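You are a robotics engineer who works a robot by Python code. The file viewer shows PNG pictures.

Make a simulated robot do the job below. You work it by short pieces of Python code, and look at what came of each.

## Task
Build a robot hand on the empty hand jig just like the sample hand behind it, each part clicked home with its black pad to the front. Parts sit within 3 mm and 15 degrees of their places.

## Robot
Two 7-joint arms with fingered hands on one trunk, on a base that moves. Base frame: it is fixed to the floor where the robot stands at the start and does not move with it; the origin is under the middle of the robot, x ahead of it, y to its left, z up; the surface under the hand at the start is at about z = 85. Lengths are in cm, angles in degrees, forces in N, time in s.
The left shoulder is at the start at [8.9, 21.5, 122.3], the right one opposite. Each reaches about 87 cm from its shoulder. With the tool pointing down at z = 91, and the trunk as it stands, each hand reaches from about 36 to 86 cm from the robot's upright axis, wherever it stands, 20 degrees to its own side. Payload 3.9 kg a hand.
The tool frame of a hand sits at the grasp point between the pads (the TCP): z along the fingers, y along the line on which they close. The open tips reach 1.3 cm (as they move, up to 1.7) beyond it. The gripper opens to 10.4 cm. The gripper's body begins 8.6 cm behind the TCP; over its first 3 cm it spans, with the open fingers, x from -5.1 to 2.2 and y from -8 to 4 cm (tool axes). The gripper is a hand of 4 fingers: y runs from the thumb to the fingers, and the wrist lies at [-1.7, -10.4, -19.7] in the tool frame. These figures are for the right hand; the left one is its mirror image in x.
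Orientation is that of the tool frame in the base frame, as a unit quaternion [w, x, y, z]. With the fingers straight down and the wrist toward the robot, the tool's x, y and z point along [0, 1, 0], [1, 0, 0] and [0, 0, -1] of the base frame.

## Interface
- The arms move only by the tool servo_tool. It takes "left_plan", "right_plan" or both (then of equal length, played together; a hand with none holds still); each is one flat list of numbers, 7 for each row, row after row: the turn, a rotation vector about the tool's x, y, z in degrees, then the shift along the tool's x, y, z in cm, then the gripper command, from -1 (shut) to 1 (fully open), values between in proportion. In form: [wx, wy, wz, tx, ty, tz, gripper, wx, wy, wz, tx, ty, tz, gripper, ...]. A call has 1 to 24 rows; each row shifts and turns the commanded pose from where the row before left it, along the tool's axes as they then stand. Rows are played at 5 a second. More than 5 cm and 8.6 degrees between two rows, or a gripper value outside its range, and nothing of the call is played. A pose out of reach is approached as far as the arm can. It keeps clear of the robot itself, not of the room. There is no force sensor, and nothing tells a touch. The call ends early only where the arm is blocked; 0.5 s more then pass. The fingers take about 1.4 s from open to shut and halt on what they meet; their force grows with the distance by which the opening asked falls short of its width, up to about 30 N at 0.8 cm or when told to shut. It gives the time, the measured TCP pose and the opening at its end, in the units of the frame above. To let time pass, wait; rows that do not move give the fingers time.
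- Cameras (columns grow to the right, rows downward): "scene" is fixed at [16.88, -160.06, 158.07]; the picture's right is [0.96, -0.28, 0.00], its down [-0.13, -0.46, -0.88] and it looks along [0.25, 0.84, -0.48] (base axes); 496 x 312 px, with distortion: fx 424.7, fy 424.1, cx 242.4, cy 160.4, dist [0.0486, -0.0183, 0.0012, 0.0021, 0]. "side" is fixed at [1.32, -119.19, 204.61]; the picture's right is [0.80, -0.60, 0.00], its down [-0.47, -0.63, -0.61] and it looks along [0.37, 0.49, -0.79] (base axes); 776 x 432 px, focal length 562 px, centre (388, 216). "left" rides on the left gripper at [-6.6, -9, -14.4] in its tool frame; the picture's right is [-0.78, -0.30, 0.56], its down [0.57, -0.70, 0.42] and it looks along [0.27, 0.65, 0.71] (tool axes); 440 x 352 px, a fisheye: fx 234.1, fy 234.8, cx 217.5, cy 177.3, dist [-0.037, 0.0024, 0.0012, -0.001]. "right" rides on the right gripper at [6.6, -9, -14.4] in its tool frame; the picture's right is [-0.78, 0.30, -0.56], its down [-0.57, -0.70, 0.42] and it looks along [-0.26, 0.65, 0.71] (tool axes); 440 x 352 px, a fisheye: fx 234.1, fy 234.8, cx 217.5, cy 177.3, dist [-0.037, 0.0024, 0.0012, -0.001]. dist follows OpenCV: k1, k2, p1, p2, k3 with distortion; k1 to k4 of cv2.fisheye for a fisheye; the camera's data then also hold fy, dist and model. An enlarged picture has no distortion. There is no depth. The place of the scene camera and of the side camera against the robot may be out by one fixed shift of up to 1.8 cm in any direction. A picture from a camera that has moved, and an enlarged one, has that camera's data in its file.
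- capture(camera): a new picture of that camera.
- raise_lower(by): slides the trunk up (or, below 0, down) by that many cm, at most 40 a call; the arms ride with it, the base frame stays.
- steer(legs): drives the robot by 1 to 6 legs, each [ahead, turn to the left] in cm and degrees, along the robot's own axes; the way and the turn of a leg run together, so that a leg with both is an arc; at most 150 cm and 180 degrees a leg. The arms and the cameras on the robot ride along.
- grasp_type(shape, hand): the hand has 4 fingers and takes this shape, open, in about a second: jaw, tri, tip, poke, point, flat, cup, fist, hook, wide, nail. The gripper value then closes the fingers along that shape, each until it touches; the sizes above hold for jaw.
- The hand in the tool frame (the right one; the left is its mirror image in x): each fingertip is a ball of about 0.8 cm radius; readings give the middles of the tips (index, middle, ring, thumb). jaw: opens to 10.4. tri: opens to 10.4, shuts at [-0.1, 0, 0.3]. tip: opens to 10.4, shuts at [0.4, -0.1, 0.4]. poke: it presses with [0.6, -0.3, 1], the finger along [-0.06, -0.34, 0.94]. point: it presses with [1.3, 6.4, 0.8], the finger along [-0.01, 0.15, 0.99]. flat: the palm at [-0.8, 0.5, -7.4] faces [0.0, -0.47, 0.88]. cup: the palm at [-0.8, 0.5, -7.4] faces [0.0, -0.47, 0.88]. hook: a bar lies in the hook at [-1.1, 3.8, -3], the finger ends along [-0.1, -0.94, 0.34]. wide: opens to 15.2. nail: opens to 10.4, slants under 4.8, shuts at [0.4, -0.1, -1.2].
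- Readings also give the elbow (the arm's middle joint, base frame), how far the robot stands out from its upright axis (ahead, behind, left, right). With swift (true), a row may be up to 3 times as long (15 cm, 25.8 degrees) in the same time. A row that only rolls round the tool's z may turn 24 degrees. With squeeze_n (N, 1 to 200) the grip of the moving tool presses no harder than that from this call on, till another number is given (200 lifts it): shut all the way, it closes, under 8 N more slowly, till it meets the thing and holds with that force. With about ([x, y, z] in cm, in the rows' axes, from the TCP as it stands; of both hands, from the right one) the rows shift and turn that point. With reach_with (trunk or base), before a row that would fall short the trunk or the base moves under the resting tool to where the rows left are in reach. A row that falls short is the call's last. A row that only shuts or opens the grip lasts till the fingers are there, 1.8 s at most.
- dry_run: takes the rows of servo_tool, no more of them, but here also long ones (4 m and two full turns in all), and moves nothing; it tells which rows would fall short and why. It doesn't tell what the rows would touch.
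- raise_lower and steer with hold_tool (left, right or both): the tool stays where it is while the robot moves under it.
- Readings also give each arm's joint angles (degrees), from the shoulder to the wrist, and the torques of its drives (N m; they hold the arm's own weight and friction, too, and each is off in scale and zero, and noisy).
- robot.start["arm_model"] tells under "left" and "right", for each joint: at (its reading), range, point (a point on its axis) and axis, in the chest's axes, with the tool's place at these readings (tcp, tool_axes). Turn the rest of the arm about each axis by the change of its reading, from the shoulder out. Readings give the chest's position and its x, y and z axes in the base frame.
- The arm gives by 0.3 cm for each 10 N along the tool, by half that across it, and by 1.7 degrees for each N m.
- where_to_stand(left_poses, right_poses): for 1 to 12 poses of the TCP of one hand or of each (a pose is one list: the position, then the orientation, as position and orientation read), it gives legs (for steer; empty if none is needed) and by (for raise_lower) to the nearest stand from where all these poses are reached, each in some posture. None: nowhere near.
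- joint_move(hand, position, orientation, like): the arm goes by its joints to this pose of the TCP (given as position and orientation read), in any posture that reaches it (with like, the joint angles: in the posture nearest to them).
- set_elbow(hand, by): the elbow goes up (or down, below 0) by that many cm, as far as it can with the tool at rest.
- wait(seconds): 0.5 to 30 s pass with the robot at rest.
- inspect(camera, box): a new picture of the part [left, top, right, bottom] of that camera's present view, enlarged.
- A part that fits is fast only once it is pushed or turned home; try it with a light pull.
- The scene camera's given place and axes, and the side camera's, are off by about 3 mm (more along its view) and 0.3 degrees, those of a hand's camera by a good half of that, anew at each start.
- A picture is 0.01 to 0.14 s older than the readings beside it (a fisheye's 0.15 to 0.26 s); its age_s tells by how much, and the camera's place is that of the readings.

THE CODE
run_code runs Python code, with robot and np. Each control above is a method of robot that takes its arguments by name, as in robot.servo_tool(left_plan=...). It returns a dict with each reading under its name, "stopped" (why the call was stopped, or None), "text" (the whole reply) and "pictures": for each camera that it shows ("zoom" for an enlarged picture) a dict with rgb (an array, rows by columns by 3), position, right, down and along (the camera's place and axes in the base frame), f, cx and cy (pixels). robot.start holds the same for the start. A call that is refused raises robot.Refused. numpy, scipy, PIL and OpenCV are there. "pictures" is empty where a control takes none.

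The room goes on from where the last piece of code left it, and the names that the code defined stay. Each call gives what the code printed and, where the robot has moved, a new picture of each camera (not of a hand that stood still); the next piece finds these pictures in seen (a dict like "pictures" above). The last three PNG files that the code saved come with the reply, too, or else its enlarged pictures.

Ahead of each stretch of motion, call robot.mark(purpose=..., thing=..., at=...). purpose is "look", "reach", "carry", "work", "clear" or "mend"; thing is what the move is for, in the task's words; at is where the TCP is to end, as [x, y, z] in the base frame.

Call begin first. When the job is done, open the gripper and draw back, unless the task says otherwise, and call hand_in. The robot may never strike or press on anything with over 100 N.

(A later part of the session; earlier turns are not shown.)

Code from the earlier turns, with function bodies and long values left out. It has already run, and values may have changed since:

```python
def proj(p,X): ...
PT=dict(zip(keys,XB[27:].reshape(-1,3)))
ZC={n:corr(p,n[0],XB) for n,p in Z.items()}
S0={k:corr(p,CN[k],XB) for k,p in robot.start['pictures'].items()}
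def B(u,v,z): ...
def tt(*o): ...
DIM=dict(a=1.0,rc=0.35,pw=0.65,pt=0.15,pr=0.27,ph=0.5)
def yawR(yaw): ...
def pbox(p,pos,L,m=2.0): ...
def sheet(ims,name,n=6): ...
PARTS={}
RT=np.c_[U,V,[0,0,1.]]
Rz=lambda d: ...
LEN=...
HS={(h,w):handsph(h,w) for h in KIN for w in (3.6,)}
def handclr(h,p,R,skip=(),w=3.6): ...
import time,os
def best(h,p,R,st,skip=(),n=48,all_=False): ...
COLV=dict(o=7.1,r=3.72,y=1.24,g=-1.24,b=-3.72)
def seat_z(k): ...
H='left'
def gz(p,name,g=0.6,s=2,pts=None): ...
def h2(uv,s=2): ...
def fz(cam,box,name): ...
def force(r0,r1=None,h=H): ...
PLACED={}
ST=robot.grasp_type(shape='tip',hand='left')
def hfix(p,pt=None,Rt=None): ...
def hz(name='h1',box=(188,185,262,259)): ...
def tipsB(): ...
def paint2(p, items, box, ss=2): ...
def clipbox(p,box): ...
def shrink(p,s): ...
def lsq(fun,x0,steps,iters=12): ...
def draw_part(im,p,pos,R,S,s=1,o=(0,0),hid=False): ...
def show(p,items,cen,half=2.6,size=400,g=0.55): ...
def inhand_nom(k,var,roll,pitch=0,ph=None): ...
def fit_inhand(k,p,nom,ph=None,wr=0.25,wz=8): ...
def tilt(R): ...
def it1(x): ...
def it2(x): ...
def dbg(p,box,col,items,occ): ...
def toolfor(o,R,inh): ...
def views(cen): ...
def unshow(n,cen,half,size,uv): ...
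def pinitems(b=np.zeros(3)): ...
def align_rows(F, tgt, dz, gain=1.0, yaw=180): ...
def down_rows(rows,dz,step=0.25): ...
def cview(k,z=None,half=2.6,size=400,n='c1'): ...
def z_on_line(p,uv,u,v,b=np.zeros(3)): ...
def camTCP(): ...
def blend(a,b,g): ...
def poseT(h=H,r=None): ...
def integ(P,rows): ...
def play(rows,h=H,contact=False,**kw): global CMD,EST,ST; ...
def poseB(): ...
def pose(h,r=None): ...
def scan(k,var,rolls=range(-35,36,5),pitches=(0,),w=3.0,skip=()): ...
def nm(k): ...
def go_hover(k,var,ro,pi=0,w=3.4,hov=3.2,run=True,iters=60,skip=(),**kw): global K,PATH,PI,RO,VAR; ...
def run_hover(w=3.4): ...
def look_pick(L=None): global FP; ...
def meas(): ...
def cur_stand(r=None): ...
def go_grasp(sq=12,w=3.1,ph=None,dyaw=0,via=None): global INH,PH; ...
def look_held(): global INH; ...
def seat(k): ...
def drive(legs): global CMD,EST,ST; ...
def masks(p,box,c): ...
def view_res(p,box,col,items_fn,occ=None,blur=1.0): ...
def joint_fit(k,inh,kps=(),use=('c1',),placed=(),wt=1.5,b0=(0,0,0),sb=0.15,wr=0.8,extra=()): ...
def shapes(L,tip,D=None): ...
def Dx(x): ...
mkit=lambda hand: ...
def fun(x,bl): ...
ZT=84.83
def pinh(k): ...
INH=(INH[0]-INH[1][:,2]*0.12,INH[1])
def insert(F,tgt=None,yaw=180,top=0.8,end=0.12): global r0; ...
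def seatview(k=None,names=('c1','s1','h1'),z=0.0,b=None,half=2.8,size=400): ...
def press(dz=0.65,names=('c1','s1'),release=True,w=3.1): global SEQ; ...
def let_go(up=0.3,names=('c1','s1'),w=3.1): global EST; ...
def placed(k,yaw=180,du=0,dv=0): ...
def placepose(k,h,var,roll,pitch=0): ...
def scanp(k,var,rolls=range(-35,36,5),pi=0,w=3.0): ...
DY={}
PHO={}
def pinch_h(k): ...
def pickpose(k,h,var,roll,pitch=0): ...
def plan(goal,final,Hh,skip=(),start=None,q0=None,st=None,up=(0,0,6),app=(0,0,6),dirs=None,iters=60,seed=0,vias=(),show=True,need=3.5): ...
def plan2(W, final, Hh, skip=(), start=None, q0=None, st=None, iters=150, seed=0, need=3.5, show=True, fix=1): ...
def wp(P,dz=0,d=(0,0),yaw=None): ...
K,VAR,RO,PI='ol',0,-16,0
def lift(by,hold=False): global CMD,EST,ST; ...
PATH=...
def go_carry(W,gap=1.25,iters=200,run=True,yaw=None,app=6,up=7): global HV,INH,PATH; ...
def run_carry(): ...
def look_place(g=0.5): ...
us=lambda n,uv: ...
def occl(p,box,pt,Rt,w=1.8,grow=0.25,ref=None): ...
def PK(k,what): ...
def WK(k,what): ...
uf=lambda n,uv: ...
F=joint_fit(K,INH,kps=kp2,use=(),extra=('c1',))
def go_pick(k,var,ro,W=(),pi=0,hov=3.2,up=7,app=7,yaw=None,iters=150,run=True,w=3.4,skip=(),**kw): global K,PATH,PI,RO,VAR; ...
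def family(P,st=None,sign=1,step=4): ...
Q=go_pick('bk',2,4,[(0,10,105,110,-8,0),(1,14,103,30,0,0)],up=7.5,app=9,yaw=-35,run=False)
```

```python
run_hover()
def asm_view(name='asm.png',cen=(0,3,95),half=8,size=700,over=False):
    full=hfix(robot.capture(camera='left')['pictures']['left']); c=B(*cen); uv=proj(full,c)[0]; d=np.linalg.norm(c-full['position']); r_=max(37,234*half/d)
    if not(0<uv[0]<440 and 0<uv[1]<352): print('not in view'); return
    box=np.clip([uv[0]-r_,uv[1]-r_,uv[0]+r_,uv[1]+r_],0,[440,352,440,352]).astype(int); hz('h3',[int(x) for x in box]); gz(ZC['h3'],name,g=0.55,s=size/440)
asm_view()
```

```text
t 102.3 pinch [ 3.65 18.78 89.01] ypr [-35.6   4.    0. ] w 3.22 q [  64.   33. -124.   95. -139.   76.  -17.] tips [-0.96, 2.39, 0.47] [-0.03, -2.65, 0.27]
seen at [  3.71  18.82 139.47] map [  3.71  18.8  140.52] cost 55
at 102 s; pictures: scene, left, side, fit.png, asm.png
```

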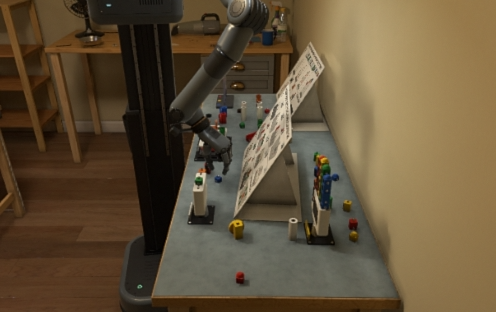

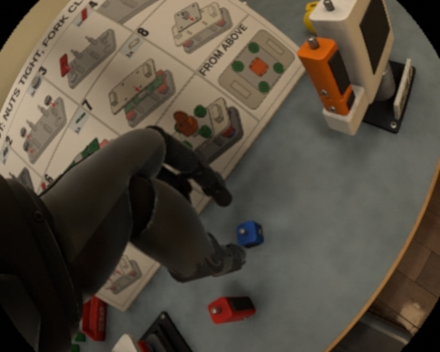

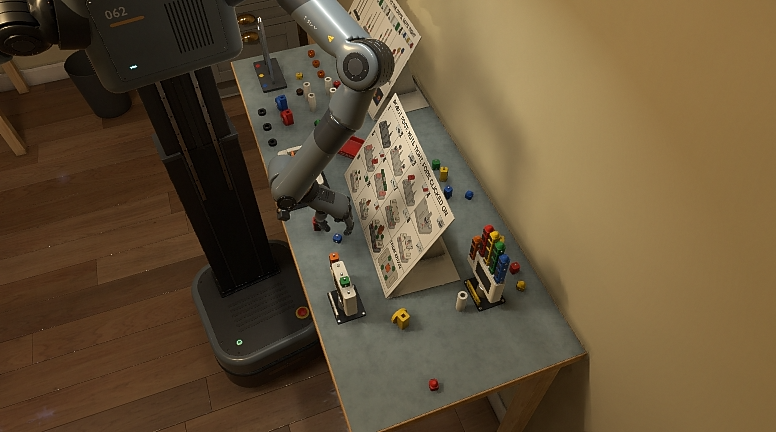

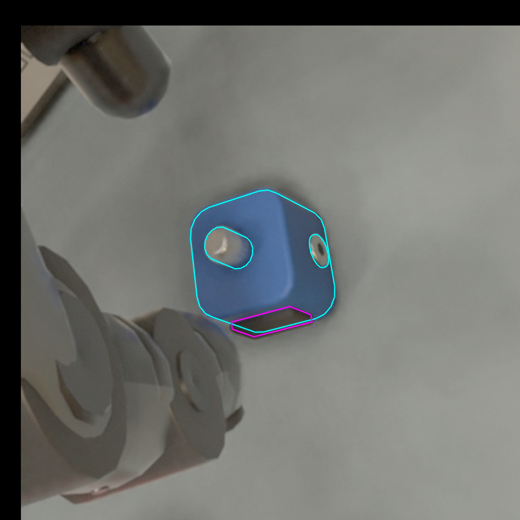

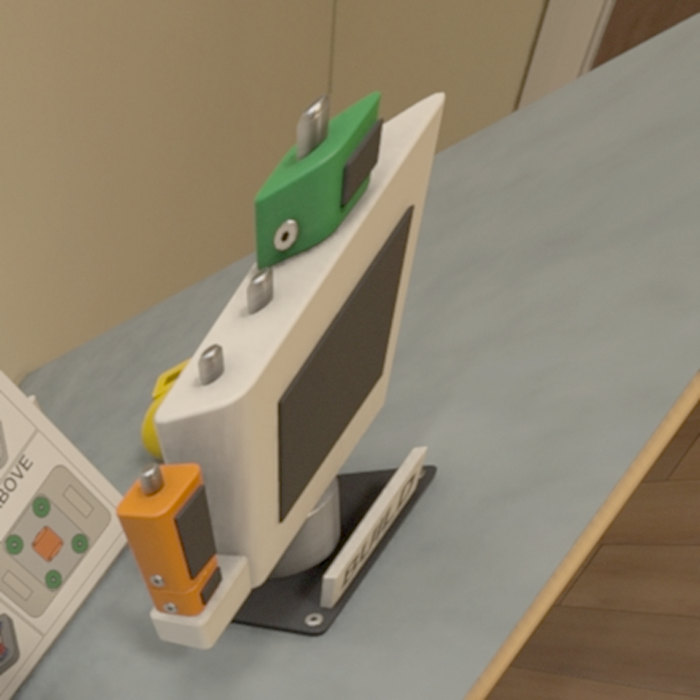

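```python
def col_view(c,name='col.png',size=330,half=2.0):
    ks=[j for j in PLACED if j[0]==c]; j=ks[-1]; top=PLACED[j]['o']+[0,0,LEN[j]]; ims=[]
    for cam,n,(w,h_) in(('scene','c2',(83,52)),('side','s2',(129,72))):
        uv=proj(S0[cam],B(*top))[0]; x0=int(uv[0]-w/2); y0=int(uv[1]-h_/2); fz(cam,[x0,y0,x0+w,y0+h_],n)
        ims.append(show(ZC[n],[(B(*PLACED[j]['o']),RT@PLACED[j]['R'],shapes(LEN[j],j[1]=='t'),1)],B(*top)-[0,0,0.4],half,size))
    return ims
CV=col_view('o')+col_view('g'); sheet(CV,'col.png',4)
go_grasp(dyaw=4)
Q=go_carry([(0,11,103,-15,4,0)],up=9,app=5,yaw=0,run=False)
```

```text
rows 3 ik True arm 6.8 board1 self 19.9 hand 1.9 rl @2 jm 23 q [  60.   30. -124.   88. -141.   74.  -18.]
t 104.5 pinch [ 3.66 18.83 85.84] ypr [-36.5   4.    0. ] w 1.8 q [  60.   30. -124.   88. -141.   74.  -18.] tips [-0.81, 1.47, 0.44] [0.24, -1.68, 0.16]
in hand: shift [-0.03  0.04  0.08] yaw,tilt [137.3   1.7  -1.4] was [139.5   0.   -0. ] cost 39
cost 3.5 rows 10 ik True hand 0.6 pin_b (short 0.0) arm 6.8 board1 (end 6.8) self 18.4 jm 23 dq 18 qend [  70.   19. -101.   44. -105.   90.  -35.]
[[4, 19, 89, -36, 4, 0], [0, 11, 100, -20, 3, 0], [-1, -4, 101, 6, 4, -2]]
at 105 s; pictures: scene, left, side, col.png, fit.png
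```

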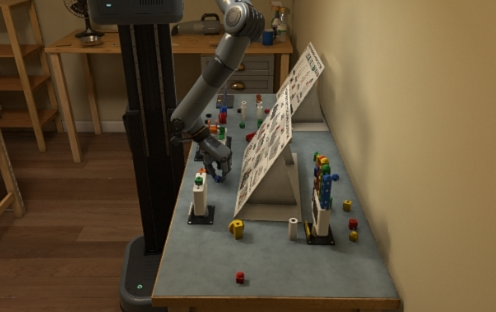

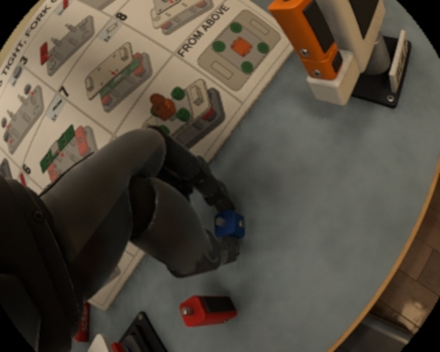

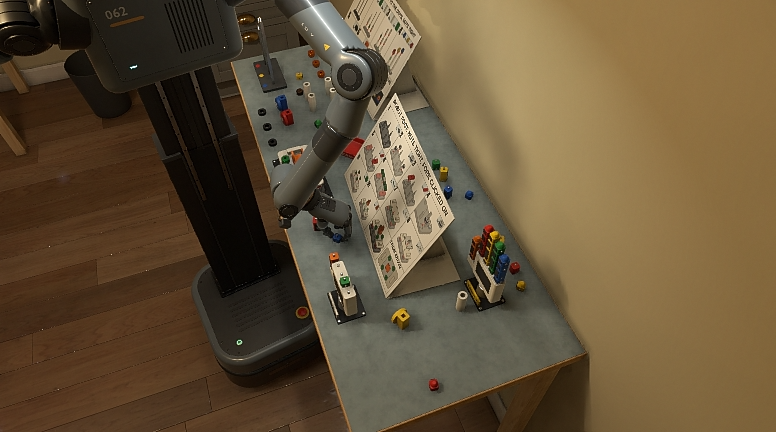

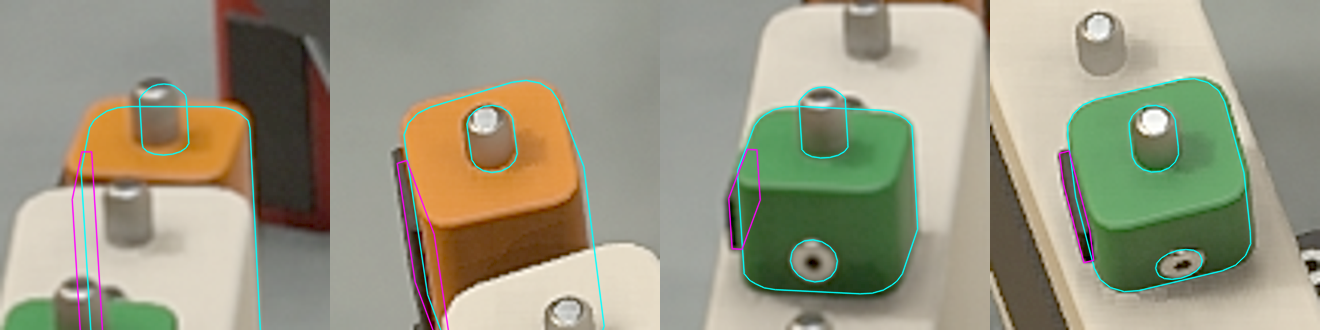

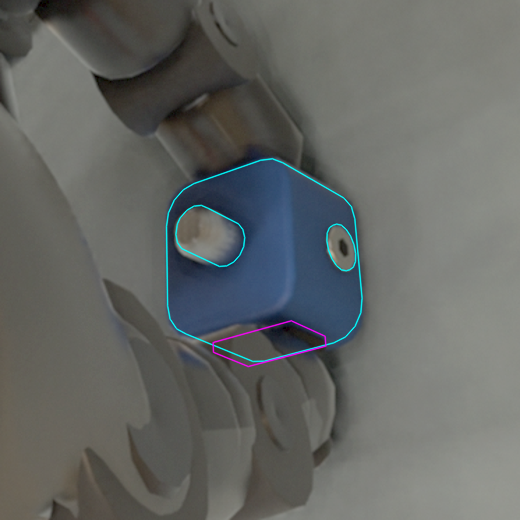

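```python
print('sample thumb tip rivet',z_on_line(ZC['s_sample'],(337,129),32.42,-8.5+7.1-1.01),z_on_line(ZC['s_rb'],(146,66),32.42,-8.5+7.1-1.01),'mine nominal',seat_z('ot')+0.5)
print('blue sample rivets',[z_on_line(ZC['s_sample'],uv,32.42,-8.5-3.75-1.01)[2].round(2) for uv in[(439,294),(444,277),(456,240),(463,213)]])
cc=B(0.02,7.1,seat_z('ol')+3.5-0.4); print('ol pin top',tt(('c2',(0,0)),('s2',(0,0))) if False else '')
CV=col_view('o'); print(tt(('c2',unshow('c2',cc,2.0,330,(156,86))),('s2',unshow('s2',cc,2.0,330,(156,119)))))
full=hfix(robot.capture(camera='left')['pictures']['left']); uv=proj(full,B(0,8,92))[0]
hz('h3',(int(uv[0]-37),int(uv[1]-37),int(uv[0]+37),int(uv[1]+37))); gz(ZC['h3'],'h3.png',pts=[WK('ok','rivL'),WK('ol','rivL')])
```

```text
sample thumb tip rivet [32.42 -2.41 96.2 ] [32.47 -2.44 96.25] mine nominal 96.22
blue sample rivets [np.float64(96.89), np.float64(98.44), np.float64(101.74), np.float64(104.01)]
ol pin top 
(array([-0.03,  7.05, 96.44]), array([0.01, 0.01]))
at 105 s; pictures: h3.png
```

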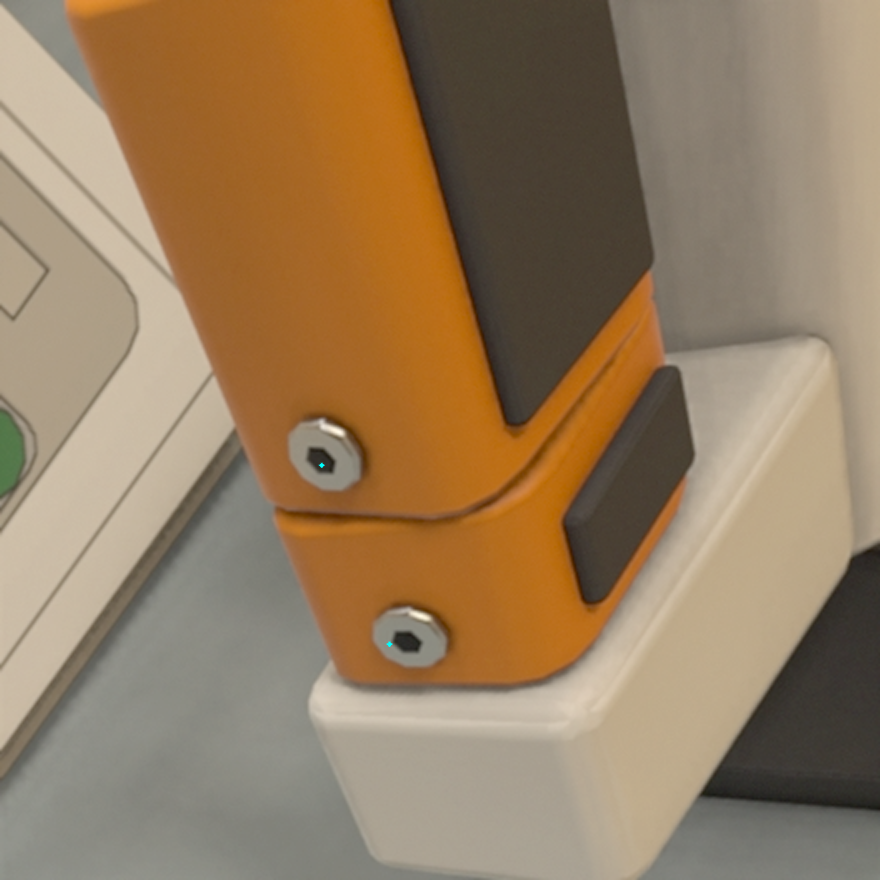

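```python
PLACED['ol'].update(o=np.array([-0.03,7.08,seat_z('ol')+0.05]),R=Rz(175))
def auto_place(use=('c1','s1'),placed=None,kps=(),**kw):
    global F
    views(seat(K)+[0,0,1.5]); hz('h1',(178,165,308,295)); globals()['CEN']=B(*seat(K))+[0,0,1.0+LEN[K]/2]
    if placed is None: placed=[c for c in set(j[0] for j in PLACED) if c!=K[0] and abs(COLV[c]-COLV[K[0]])<5.2]
    F=joint_fit(K,INH,kps=kps,use=use,placed=placed,**kw)
run_carry(); look_place()
```

```text
t 107.0 pinch [ 0.04 -3.7  98.51] ypr [ 6.3  3.9 -2.1] w 1.76 q [  70.   19. -101.   44. -105.   90.  -35.] tips [-0.81, 1.47, 0.44] [-0.01, -1.79, 0.19]
at 107 s; pictures: scene, left, side, h1.png, fit.png
```

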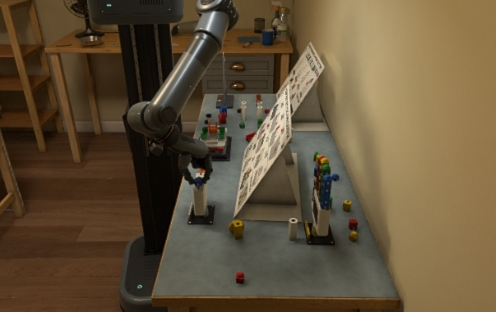

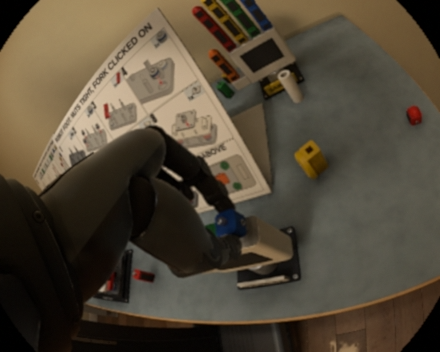

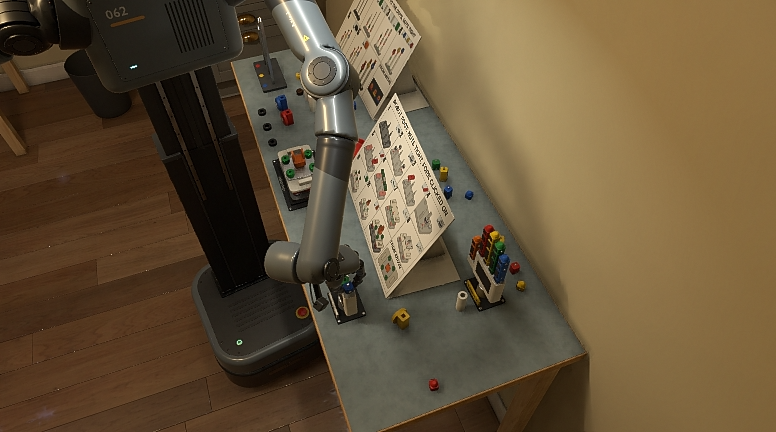

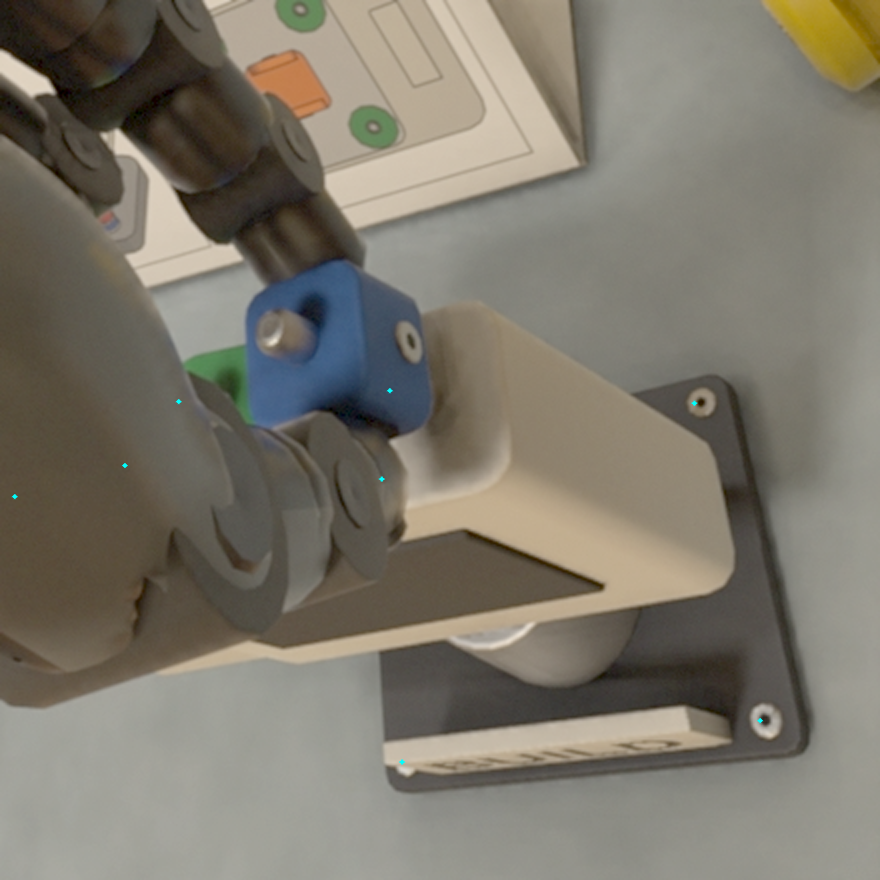

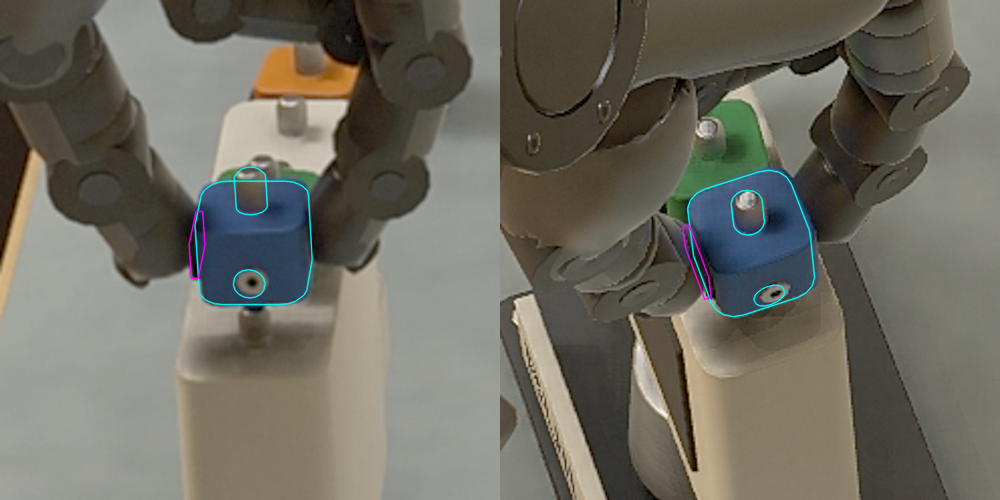

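```python
def seat_it(tgt=None,names=('c1','s1'),dz=0.65,yaw=180):
    rp=ST; insert(F,tgt=tgt,yaw=yaw); Fo=force(rp)
    if Fo[2]<-3.5: print('resistance: not pressing'); sheet(seatview(z=0.12),'fit.png',3); return
    press(dz,names=names)
kp=[('h1',PT['jig_br'],h2((701,402))),('h1',PT['jig_fr'],h2((766,720))),('h1',PK(K,'top'),h2((271,331))),('h1',PK(K,'rivR'),h2((410,342))),
 ('s1',PK(K,'top'),us('s1',(246,200))),('s1',PK(K,'rivR'),us('s1',(274,294))),('c1',PK(K,'rivR'),us('c1',(251,282)))]
F=joint_fit(K,INH,kps=kp,use=('c1','s1')); os.replace('fit.png','fit0.png')
if np.abs(F['o']-seat(K))[:2].max()<0.3: seat_it()
```

```text
part-seat [0.12 0.08 1.22] yaw,tilt u,v [-178.    -2.2   -0.9] bias [-0.02 -0.08 -0.09] inhand shift [ 0.02 -0.08 -0.03] cost 722 kp res [[-0.9, 0.8], [-0.2, 0.6], [-0.5, -1.2], [0.1, -0.1], [-0.3, 0.1], [-0.3, -0.3], [0.9, -0.0]]
hand at seat (np.float64(0.1911704360970503), 'palm')
t 108.5 pinch [-0.04 -3.77 97.41] ypr [4.3 3.2 0.2] w 1.76 q [  69.   20. -101.   46. -105.   87.  -36.] tips [-0.81, 1.47, 0.44] [-0.01, -1.79, 0.19]
force [-0.14  0.34  1.12]
press force [-1.25 -1.79 -9.22] [-0.81, 1.47, 0.44] [-0.01, -1.79, 0.19]
t 110.1 pinch [-0.06 -3.78 97.06] ypr [4.3 3.3 0.1] w 2.26 q [  69.   19. -101.   44. -105.   87.  -36.] tips [-0.81, 1.77, 0.36] [0.05, -1.97, 0.2]
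at 110 s; pictures: scene, left, side, fit0.png, fit.png
```

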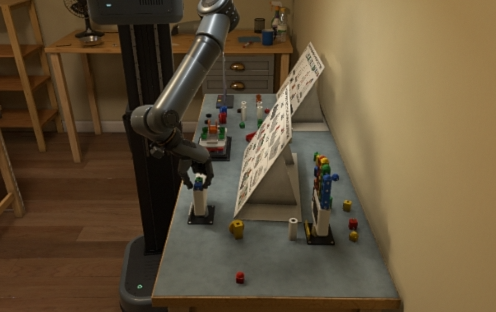

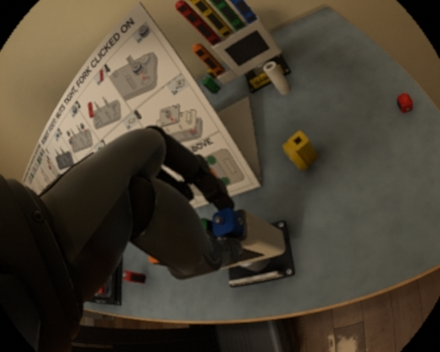

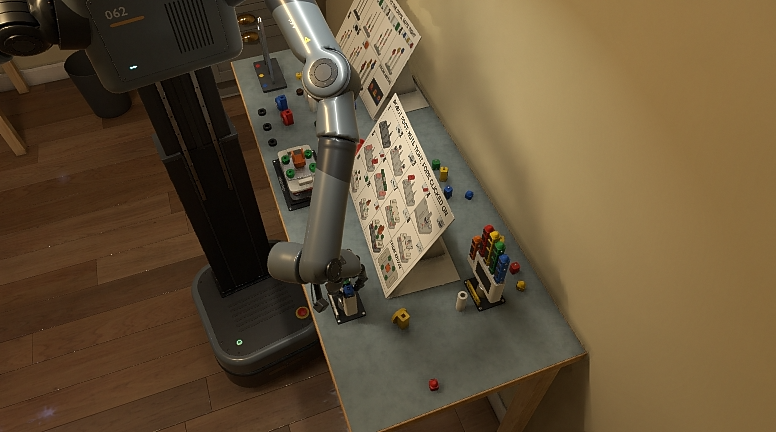

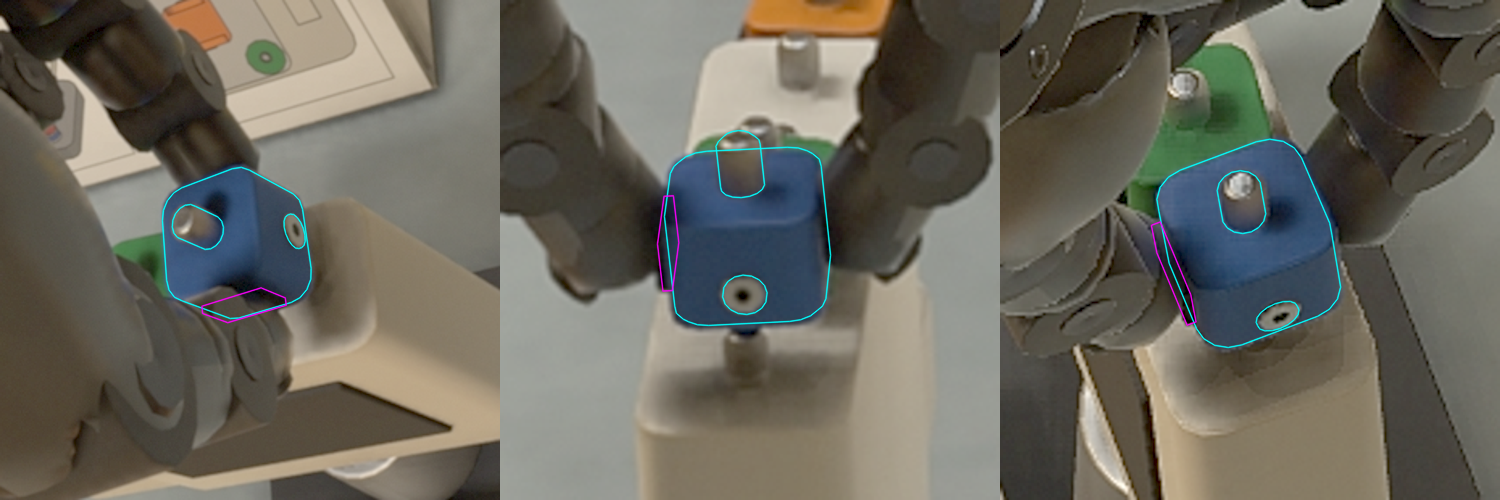

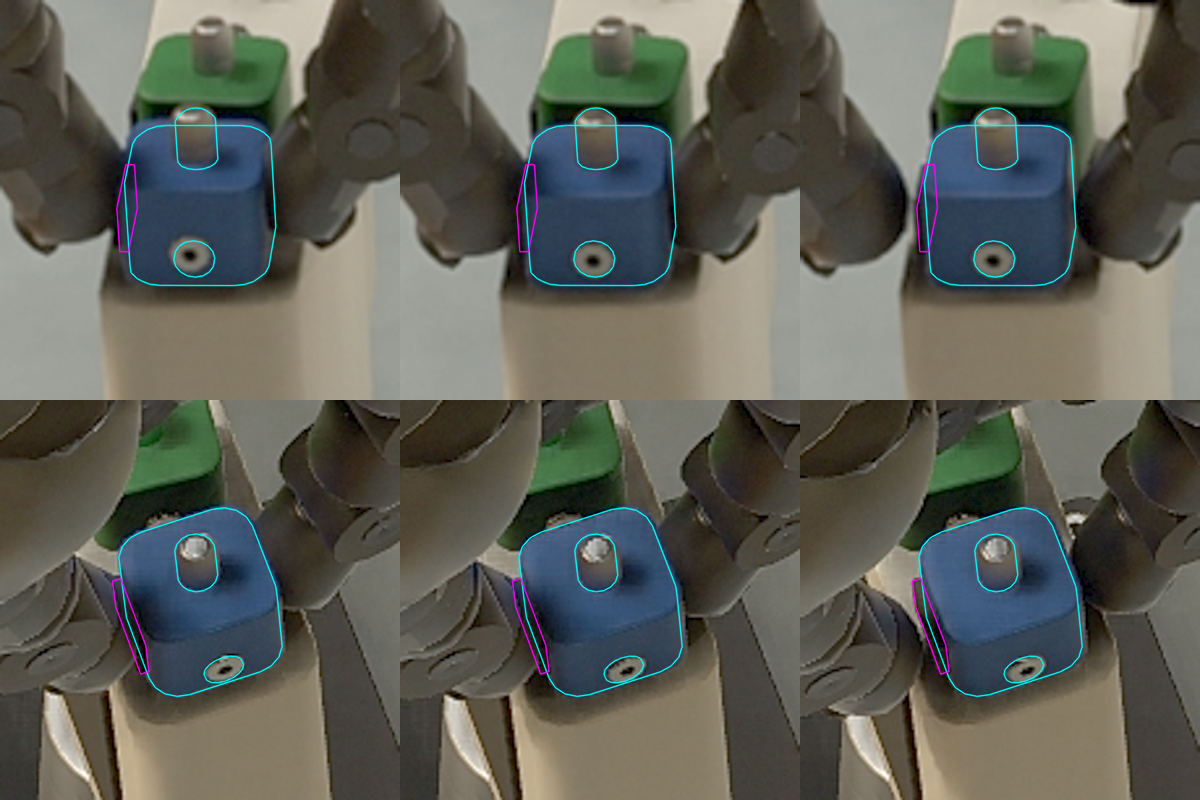

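```python
placed('bk'); DY['rk']=3; PHO['rk']=1.08
Q=go_pick('rk',1,8,[(0,20,105,-40,4,0),(8,52,103,-65,6,0)],up=7,app=11,yaw=-65,run=False,iters=200); print(np.round(Q[::6]))
```

```text
cost 260.6 rows 23 ik False hand 0.8 col_b (short 0.0) arm 1.8 bp (end 1.8) self 4.5 jm 3 dq 14 qend [  -6.   23. -144.   52. -161.   86.    0.]
[[1, -4, 104, 3, 1, 0], [2, 15, 103, -28, 6, -1], [16, 50, 101, -63, 8, 0], [22, 78, 95, -66, 7, 0]]
[[  70.   21. -101.   48. -105.   87.  -35.]
 [  77.   37. -103.   79. -108.   89.  -28.]
 [  79.   46. -115.  113. -122.   88.  -22.]
 [  76.   50. -132.  133. -145.   90.  -11.]
 [  61.   44. -144.  136. -161.  104.   -4.]
 [  38.   39. -144.  123. -161.  112.   -4.]
 [  16.   34. -144.   98. -161.  112.    2.]
 [  -2.   28. -144.   67. -161.   98.    4.]
 [  -6.   23. -144.   52. -161.   86.    0.]]
at 110 s; pictures: none, as the robot has not moved
```

```python
for nme,P in(('rk pick',pickpose('rk',H,1,8)),('rk place',placepose('rk',H,1,8)),('yk pick',pickpose('yk',H,2,0))):
    print(nme); family(P); print('  flipped'); family(P,sign=-1)
```

```text
rk pick
   [ -24.   45. -121.   55.  131.   84.    7.] 2.5 posts 21.4
   [ -33.   50. -100.   57.  115.   77.    2.] 2.8 posts 23.1
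   [-41.  50. -83.  58. 103.  71.  -1.] 2.9 posts 23.0
   [-49.  49. -68.  59.  92.  65.  -2.] 3.0 posts 22.3
   [-57.  44. -49.  58.  77.  58.  -1.] 2.9 posts 20.2
   [-62.  37. -33.  56.  59.  51.   3.] 2.7 posts 16.7
   [-62.  16.   4.  45.   7.  47.  24.] 0.8 posts 9.0
   [-59.  11.  17.  41. -11.  49.  30.] 0.3 posts 7.6
   [-56.   8.  30.  38. -26.  52.  35.] 0.1 posts 7.0
   [-51.   4.  48.  35. -46.  57.  39.] 0.2 posts 6.8
   [-45.   1.  70.  33. -68.  62.  42.] 0.4 posts 7.3
   [-41.   1.  84.  32. -81.  66.  43.] 0.5 posts 7.4
   [-36.   1. 101.  32. -97.  70.  43.] 0.8 posts 7.5
   [ -31.    2.  117.   33. -111.   74.   42.] 1.2 posts 7.2
   [ -27.    4.  131.   34. -125.   78.   40.] 1.5 posts 7.3
  flipped
   [ -26.   43. -137.   36.  -40.  -82. -152.] 6.7 posts 20.6
   [ -35.   47. -108.   33.  -65.  -75. -156.] 6.7 posts 21.7
   [ -40.   47.  -93.   33.  -77.  -72. -157.] 6.7 posts 22.0
   [ -53.   43.  -46.   33. -119.  -61. -156.] 6.7 posts 20.3
   [ -57.   40.  -29.   35. -135.  -56. -153.] 6.7 posts 18.9
   [ -61.   11.   39.   53.  136.  -48. -123.] 6.7 posts 8.6
   [ -57.    5.   52.   56.  121.  -51. -118.] 6.8 posts 6.9
   [ -52.    1.   64.   58.  106.  -56. -114.] 6.6 posts 5.9
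   [ -41.   -3.   85.   59.   88.  -66. -113.] 6.8 board2 5.7
   [ -34.   -2.  100.   58.   76.  -72. -114.] 6.8 board2 6.1
   [ -27.    1.  114.   57.   64.  -78. -116.] 6.8 posts 6.7
   [ -21.    6.  129.   55.   50.  -84. -121.] 6.8 posts 8.7
rk place
   [  94.   26. -139.  101. -149.   52.  -42.] 6.8 board1 20.2
   [  80.   42. -121.  103. -155.   58.  -62.] 6.8 board1 21.8
   [  68.   50. -107.  104. -159.   62.  -75.] 6.8 board1 21.8
  flipped
   [  81.   42. -141.  109.    9.  -59.  140.] 6.8 board1 20.5
   [  65.   52. -122.  109.    5.  -63.  123.] 6.8 board1 19.7
   [  51.   55. -106.  109.    2.  -65.  111.] 6.8 board1 19.1
   [ 35.  54. -88. 108.  -2. -66.  98.] 6.8 board1 18.3
   [ 20.  49. -71. 107.  -7. -66.  85.] 6.8 board1 17.1
   [  7.  40. -56. 105. -13. -66.  71.] 6.8 board1 15.5
   [ -5.  25. -41. 103. -20. -63.  53.] 6.8 board1 12.9
   [-11.  10. -30. 102. -26. -59.  38.] 6.8 board1 9.2
   [-16.  -6. -20. 100. -32. -53.  23.] 6.8 board1 3.5
yk pick
   [ -18.   48. -142.   55.   74.   59.  -75.] 6.8 board2 22.9
   [ -26.   52. -123.   53.   57.   54.  -71.] 6.8 board2 24.3
   [ -32.   54. -109.   51.   44.   51.  -66.] 6.8 board2 24.6
   [-41.  53. -91.  47.  25.  49. -59.] 6.8 board2 24.1
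   [-48.  50. -71.  42.   4.  50. -50.] 6.8 board2 22.5
   [-53.  45. -54.  37. -15.  53. -44.] 6.8 board2 20.9
   [-55.  41. -40.  34. -30.  56. -40.] 6.8 board2 19.2
   [-56.  36. -25.  31. -47.  60. -37.] 6.8 board2 17.5
   [-56.  26.  10.  28. -83.  68. -35.] 6.8 board2 14.8
   [-55.  22.  26.  28. -99.  71. -35.] 6.8 board2 13.9
   [ -53.   18.   40.   29. -114.   75.  -36.] 6.8 board2 13.2
   [ -50.   15.   56.   31. -129.   79.  -37.] 6.8 board2 12.6
   [ -45.   10.   78.   34. -150.   83.  -41.] 6.3 posts 11.4
   [-25.   9. 131.  46. 160.  89. -57.] 6.8 board2 9.4
  flipped
   [ -18.   41. -143.   29. -113.  -64.  129.] 5.7 board2 20.5
   [ -21.   45. -128.   31. -128.  -61.  131.] 5.8 board2 21.7
   [ -26.   50. -103.   35. -153.  -55.  135.] 6.1 board2 23.6
   [-44.  52. -55.  46. 160. -49. 151.] 6.8 board2 23.4
   [-51.  49. -38.  50. 141. -50. 158.] 6.8 board2 22.3
   [-56.  16.  29.  54.  69. -76. 168.] 6.8 board2 11.2
   [-30.   7.  91.  44.  11. -89. 147.] 6.8 board2 10.4
   [-24.  11. 108.  40.  -5. -88. 141.] 6.6 board2 11.5
   [-17.  20. 140.  32. -37. -82. 133.] 6.0 board2 14.6
at 110 s; pictures: none, as the robot has not moved
```

```python
DY['ot']=3; PHO['ot']=1.12
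scan('ot',3,range(-20,21,5),w=3.0); scan('ot',3,range(-20,21,5),w=2.6); scanp('ot',3,range(-20,21,10),w=2.6)
Q=go_pick('ot',3,-3,[(2,20,105,50,0,0),(7,48,103,110,0,0)],up=7,app=9,yaw=140,run=False,iters=200,w=3.0); print(np.round(Q[::6]))
```

```text
ot v3 yaw 141 p0: -20:0.0gB -15:0.2gB -10:0.5gB -5:0.6gA 0:0.5gA 5:0.4gA 10:0.0board2 15:-1.1board2 20:-2.2board2
ot v3 yaw 141 p0: -20:0.0gB -15:0.2gB -10:0.5gB -5:0.6gB 0:0.6gA 5:0.4gA 10:0.0board2 15:-1.1board2 20:-2.2board2
ot place v3: -20:-0.2palm -10:-0.2palm 0:-0.2palm 10:-0.2palm 20:-0.2palm
cost 8.4 rows 24 ik True hand 0.5 col_b (short 0.0) arm 3.9 board1 (end 5.5) self 11.0 jm 14 dq 20 qend [   2.   81. -110.   83.   -8.   27.  -24.]
[[0, -4, 104, 4, 3, 0], [2, 20, 105, 54, 0, 0], [7, 47, 103, 89, 2, 0], [20, 60, 95, 143, -3, 0]]
[[  70.   21. -101.   47. -105.   87.  -36.]
 [  74.   33.  -99.   67. -101.   94.  -22.]
 [  68.   46.  -97.   88.  -94.   94.    8.]
 [  60.   61.  -98.  108.  -91.   85.   32.]
 [  49.   80. -103.  125.  -97.   70.   43.]
 [  37.   97. -111.  128. -100.   49.   41.]
 [  25.  102. -117.  114.  -70.   30.   18.]
 [   6.   97. -112.  101.  -18.   25.  -21.]
 [   2.   85. -110.   88.  -10.   27.  -24.]]
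at 110 s; pictures: none, as the robot has not moved
```

```python
run_hover(3.0)
pts=[B(u,v,87.27) for u,v in((18.62,64.18),(18.6,58.62))]
hz('h2',(170,150,330,310)); gz(ZC['h2'],'h2.png',pts=np.r_[pts,tipsB()],g=0.55,s=1.6)
```

```text
t 115.4 pinch [20.22 60.13 89.2 ] ypr [143.4  -2.9   0. ] w 3.22 q [   1.   88. -108.   91.  -13.   26.  -22.] tips [-0.91, 2.22, 0.4] [0.02, -2.4, 0.2]
seen at [  20.1    60.11 -125.15] map [  20.17   60.16 -129.49] cost 510
at 115 s; pictures: scene, left, side, fit.png, h2.png
```

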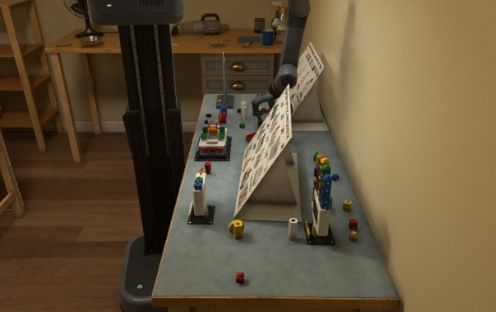

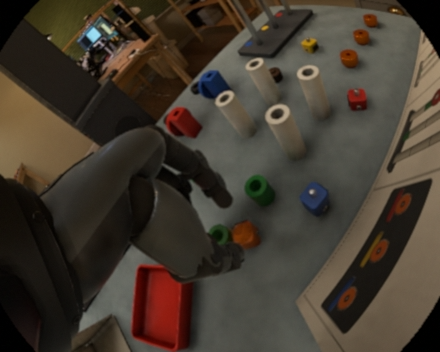

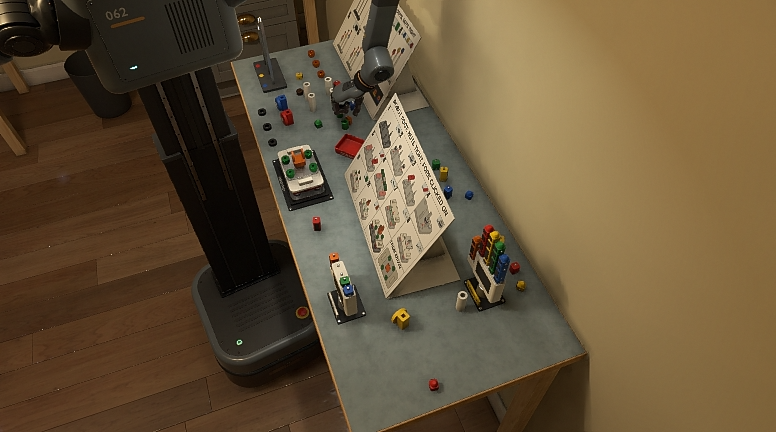

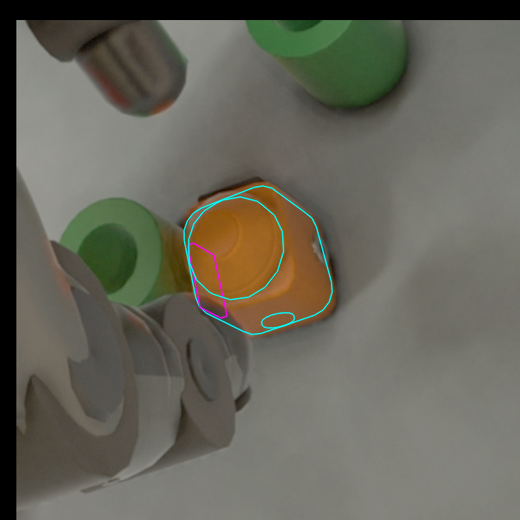

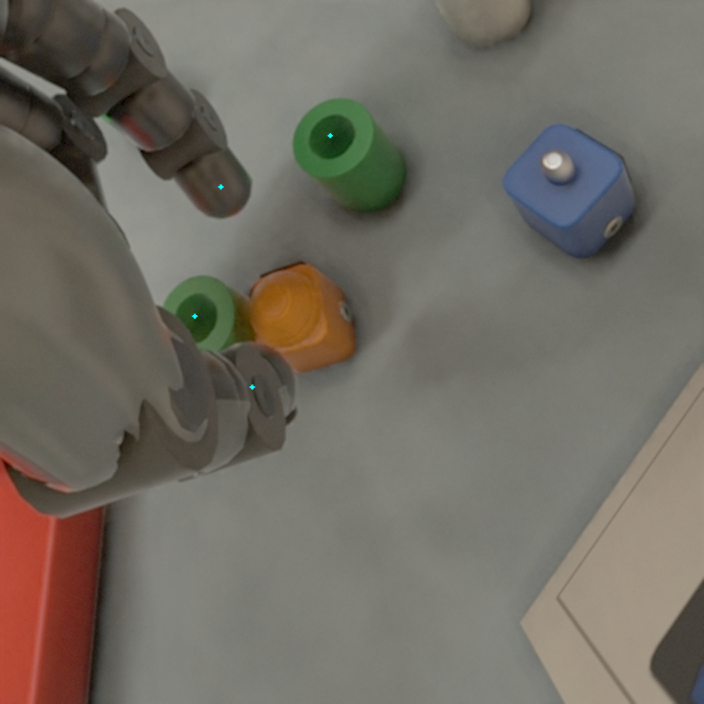

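```python
PARTS['ot'].update(yaw=143.0); VAR=0
p=shrink(ZC['h1'],1.5); pt,Rt=pose(H); cen=B(20.15,60.1,ZT+1)
it=lambda x:[(B(x[0],x[1],ZT),yawR(x[2]),shapes(x[3],True),1)]
box=clipbox(p,pbox(p,B(20.15,60.1,ZT),2.0,2.0)); f=view_res(p,box,'o',it,occl(p,box,pt,Rt,w=3.0,grow=0.1,ref=cen))
x=np.array([20.12,60.1,143,1.8])
for bl in(4,2,1): x,c=lsq(lambda x:f(x,bl),x,[.04,.04,1.5,.05])
print(x,c); ims=[show(ZC['h1'],it(x),cen,2.5,400)]
# tip length from the loose red and yellow tips in the fixed cameras
for k,ns in(('rt',['s_near','c_near']),('yt',['s_rb','c_rb']),('bt',['s_back1','c_sample_top']),('gt',['l_far1','c_far'])):
    f0=PARTS[k]; fs=[view_res(ZC[n],clipbox(ZC[n],pbox(ZC[n],B(f0['u'],f0['v'],ZT),2.0,1.7)),k[0],it) for n in ns]; y=np.array([f0['u'],f0['v'],f0['yaw'],1.8])
    for bl in(2,1): y,c=lsq(lambda y:np.concatenate([f(y,bl) for f in fs]),y,[.04,.04,1.5,.05])
    print(k,y,c); ims.append(show(ZC[ns[1]],it(y),B(y[0],y[1],ZT+1),2.5,400))
sheet(ims[:4],'fit.png',4)
```

```text
[ 20.22  60.15 144.43   2.09] 60.40721
rt [ 11.49 -25.86  82.9    1.76] 94.114746
yt [ 41.23 -10.61 137.58   1.78] 120.24602
bt [41.96 20.14 39.85  1.52] 591.4192
gt [  11.22   62.21 -167.      1.19] 221.72513
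at 115 s; pictures: fit.png
```

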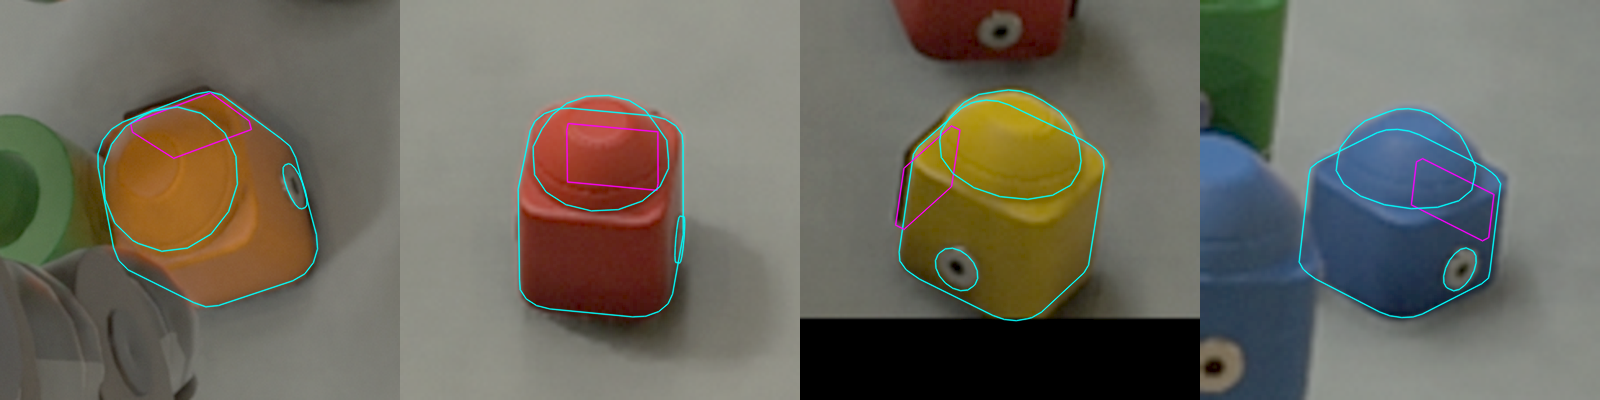

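```python
_sh=shapes
def shapes(L,tip,D=None): return _sh(L,tip,dict(D or DIM,p1=0.1,p0=0.3) if tip else D)
LEN.update(ot=1.98,rt=1.77,yt=1.78,gt=1.77,bt=1.52); PHO['ot']=1.15
look_pick(); os.replace('fit.png','fit0.png')
go_grasp(dyaw=2,w=3.0)
Q=go_carry([(8,50,103,150,-3,0),(1,28,104,170,-3,0)],up=9,app=5,yaw=180,run=False); print(np.round(Q[::6]))
```

```text
seen at [ 20.19  60.15 143.53] map [ 20.17  60.16 143.  ] cost 113
rows 3 ik True arm 5.4 board2 self 27.8 hand 0.7 gA @2 jm 39 q [  -0.   81. -107.   83.   -9.   28.  -23.]
t 117.5 pinch [20.12 60.21 85.95] ypr [145.5  -3.   -0. ] w 1.51 q [  -1.   81. -106.   83.   -9.   28.  -23.] tips [-0.77, 1.36, 0.45] [0.17, -1.74, 0.27]
in hand: shift [ 0.17 -0.06  0.09] yaw,tilt [143.4  -3.6   2.2] was [143.5   0.   -0. ] cost 582
cost 6.3 rows 18 ik True hand 0.1 gB (short 0.0) arm 4.0 board1 (end 4.0) self 17.2 jm 16 dq 15 qend [ 44.  62. -89.  83. -41.  34.  82.]
[[20, 60, 94, 146, -3, 0], [9, 50, 102, 150, -3, 1], [1, 28, 104, 171, -3, 0], [0, 7, 99, 182, -3, -4]]
[[  -0.   83. -107.   85.   -9.   28.  -23.]
 [   4.  100. -109.  106.  -18.   24.  -16.]
 [  16.  109. -109.  125.  -47.   21.   22.]
 [  28.  103. -101.  127.  -57.   24.   59.]
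 [  40.   88.  -96.  117.  -56.   26.   82.]
 [  44.   71.  -91.   95.  -46.   32.   84.]
 [  44.   62.  -89.   83.  -41.   34.   82.]]
at 118 s; pictures: scene, left, side, fit0.png, fit.png
```

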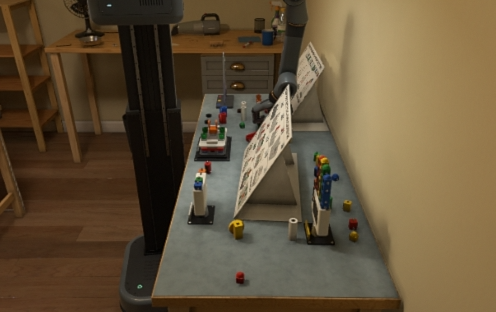

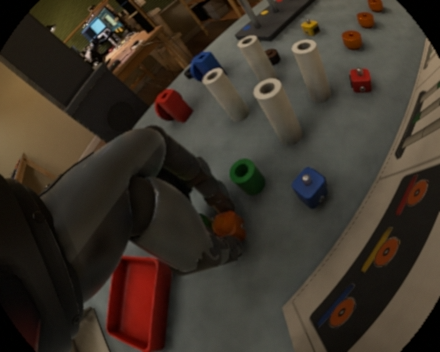

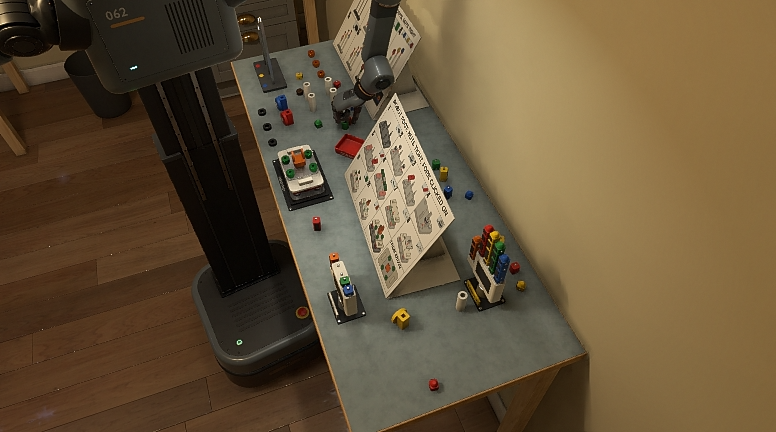

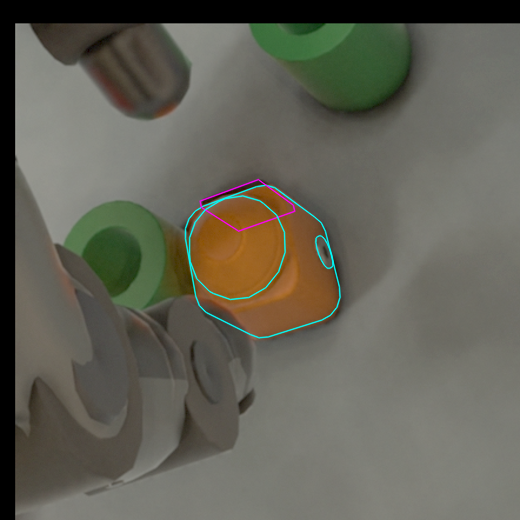

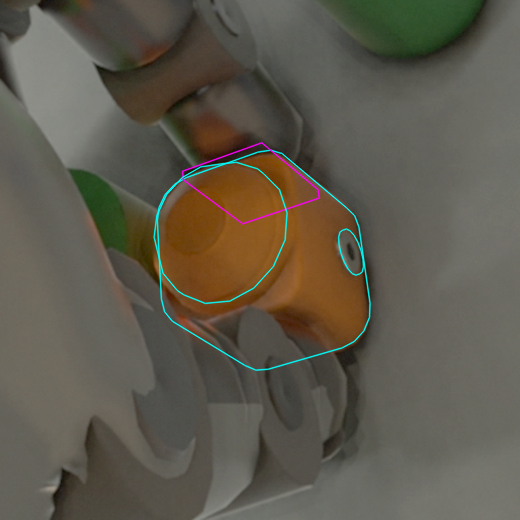

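```python
run_carry(); look_place()
```

```text
t 121.6 pinch [-0.14  7.   98.02] ypr [-177.7   -2.7   -4.1] w 1.42 q [ 45.  62. -91.  83. -40.  34.  81.] tips [-0.77, 1.36, 0.45] [0.0, -1.74, 0.34]
at 122 s; pictures: scene, left, side, h1.png, fit.png
```

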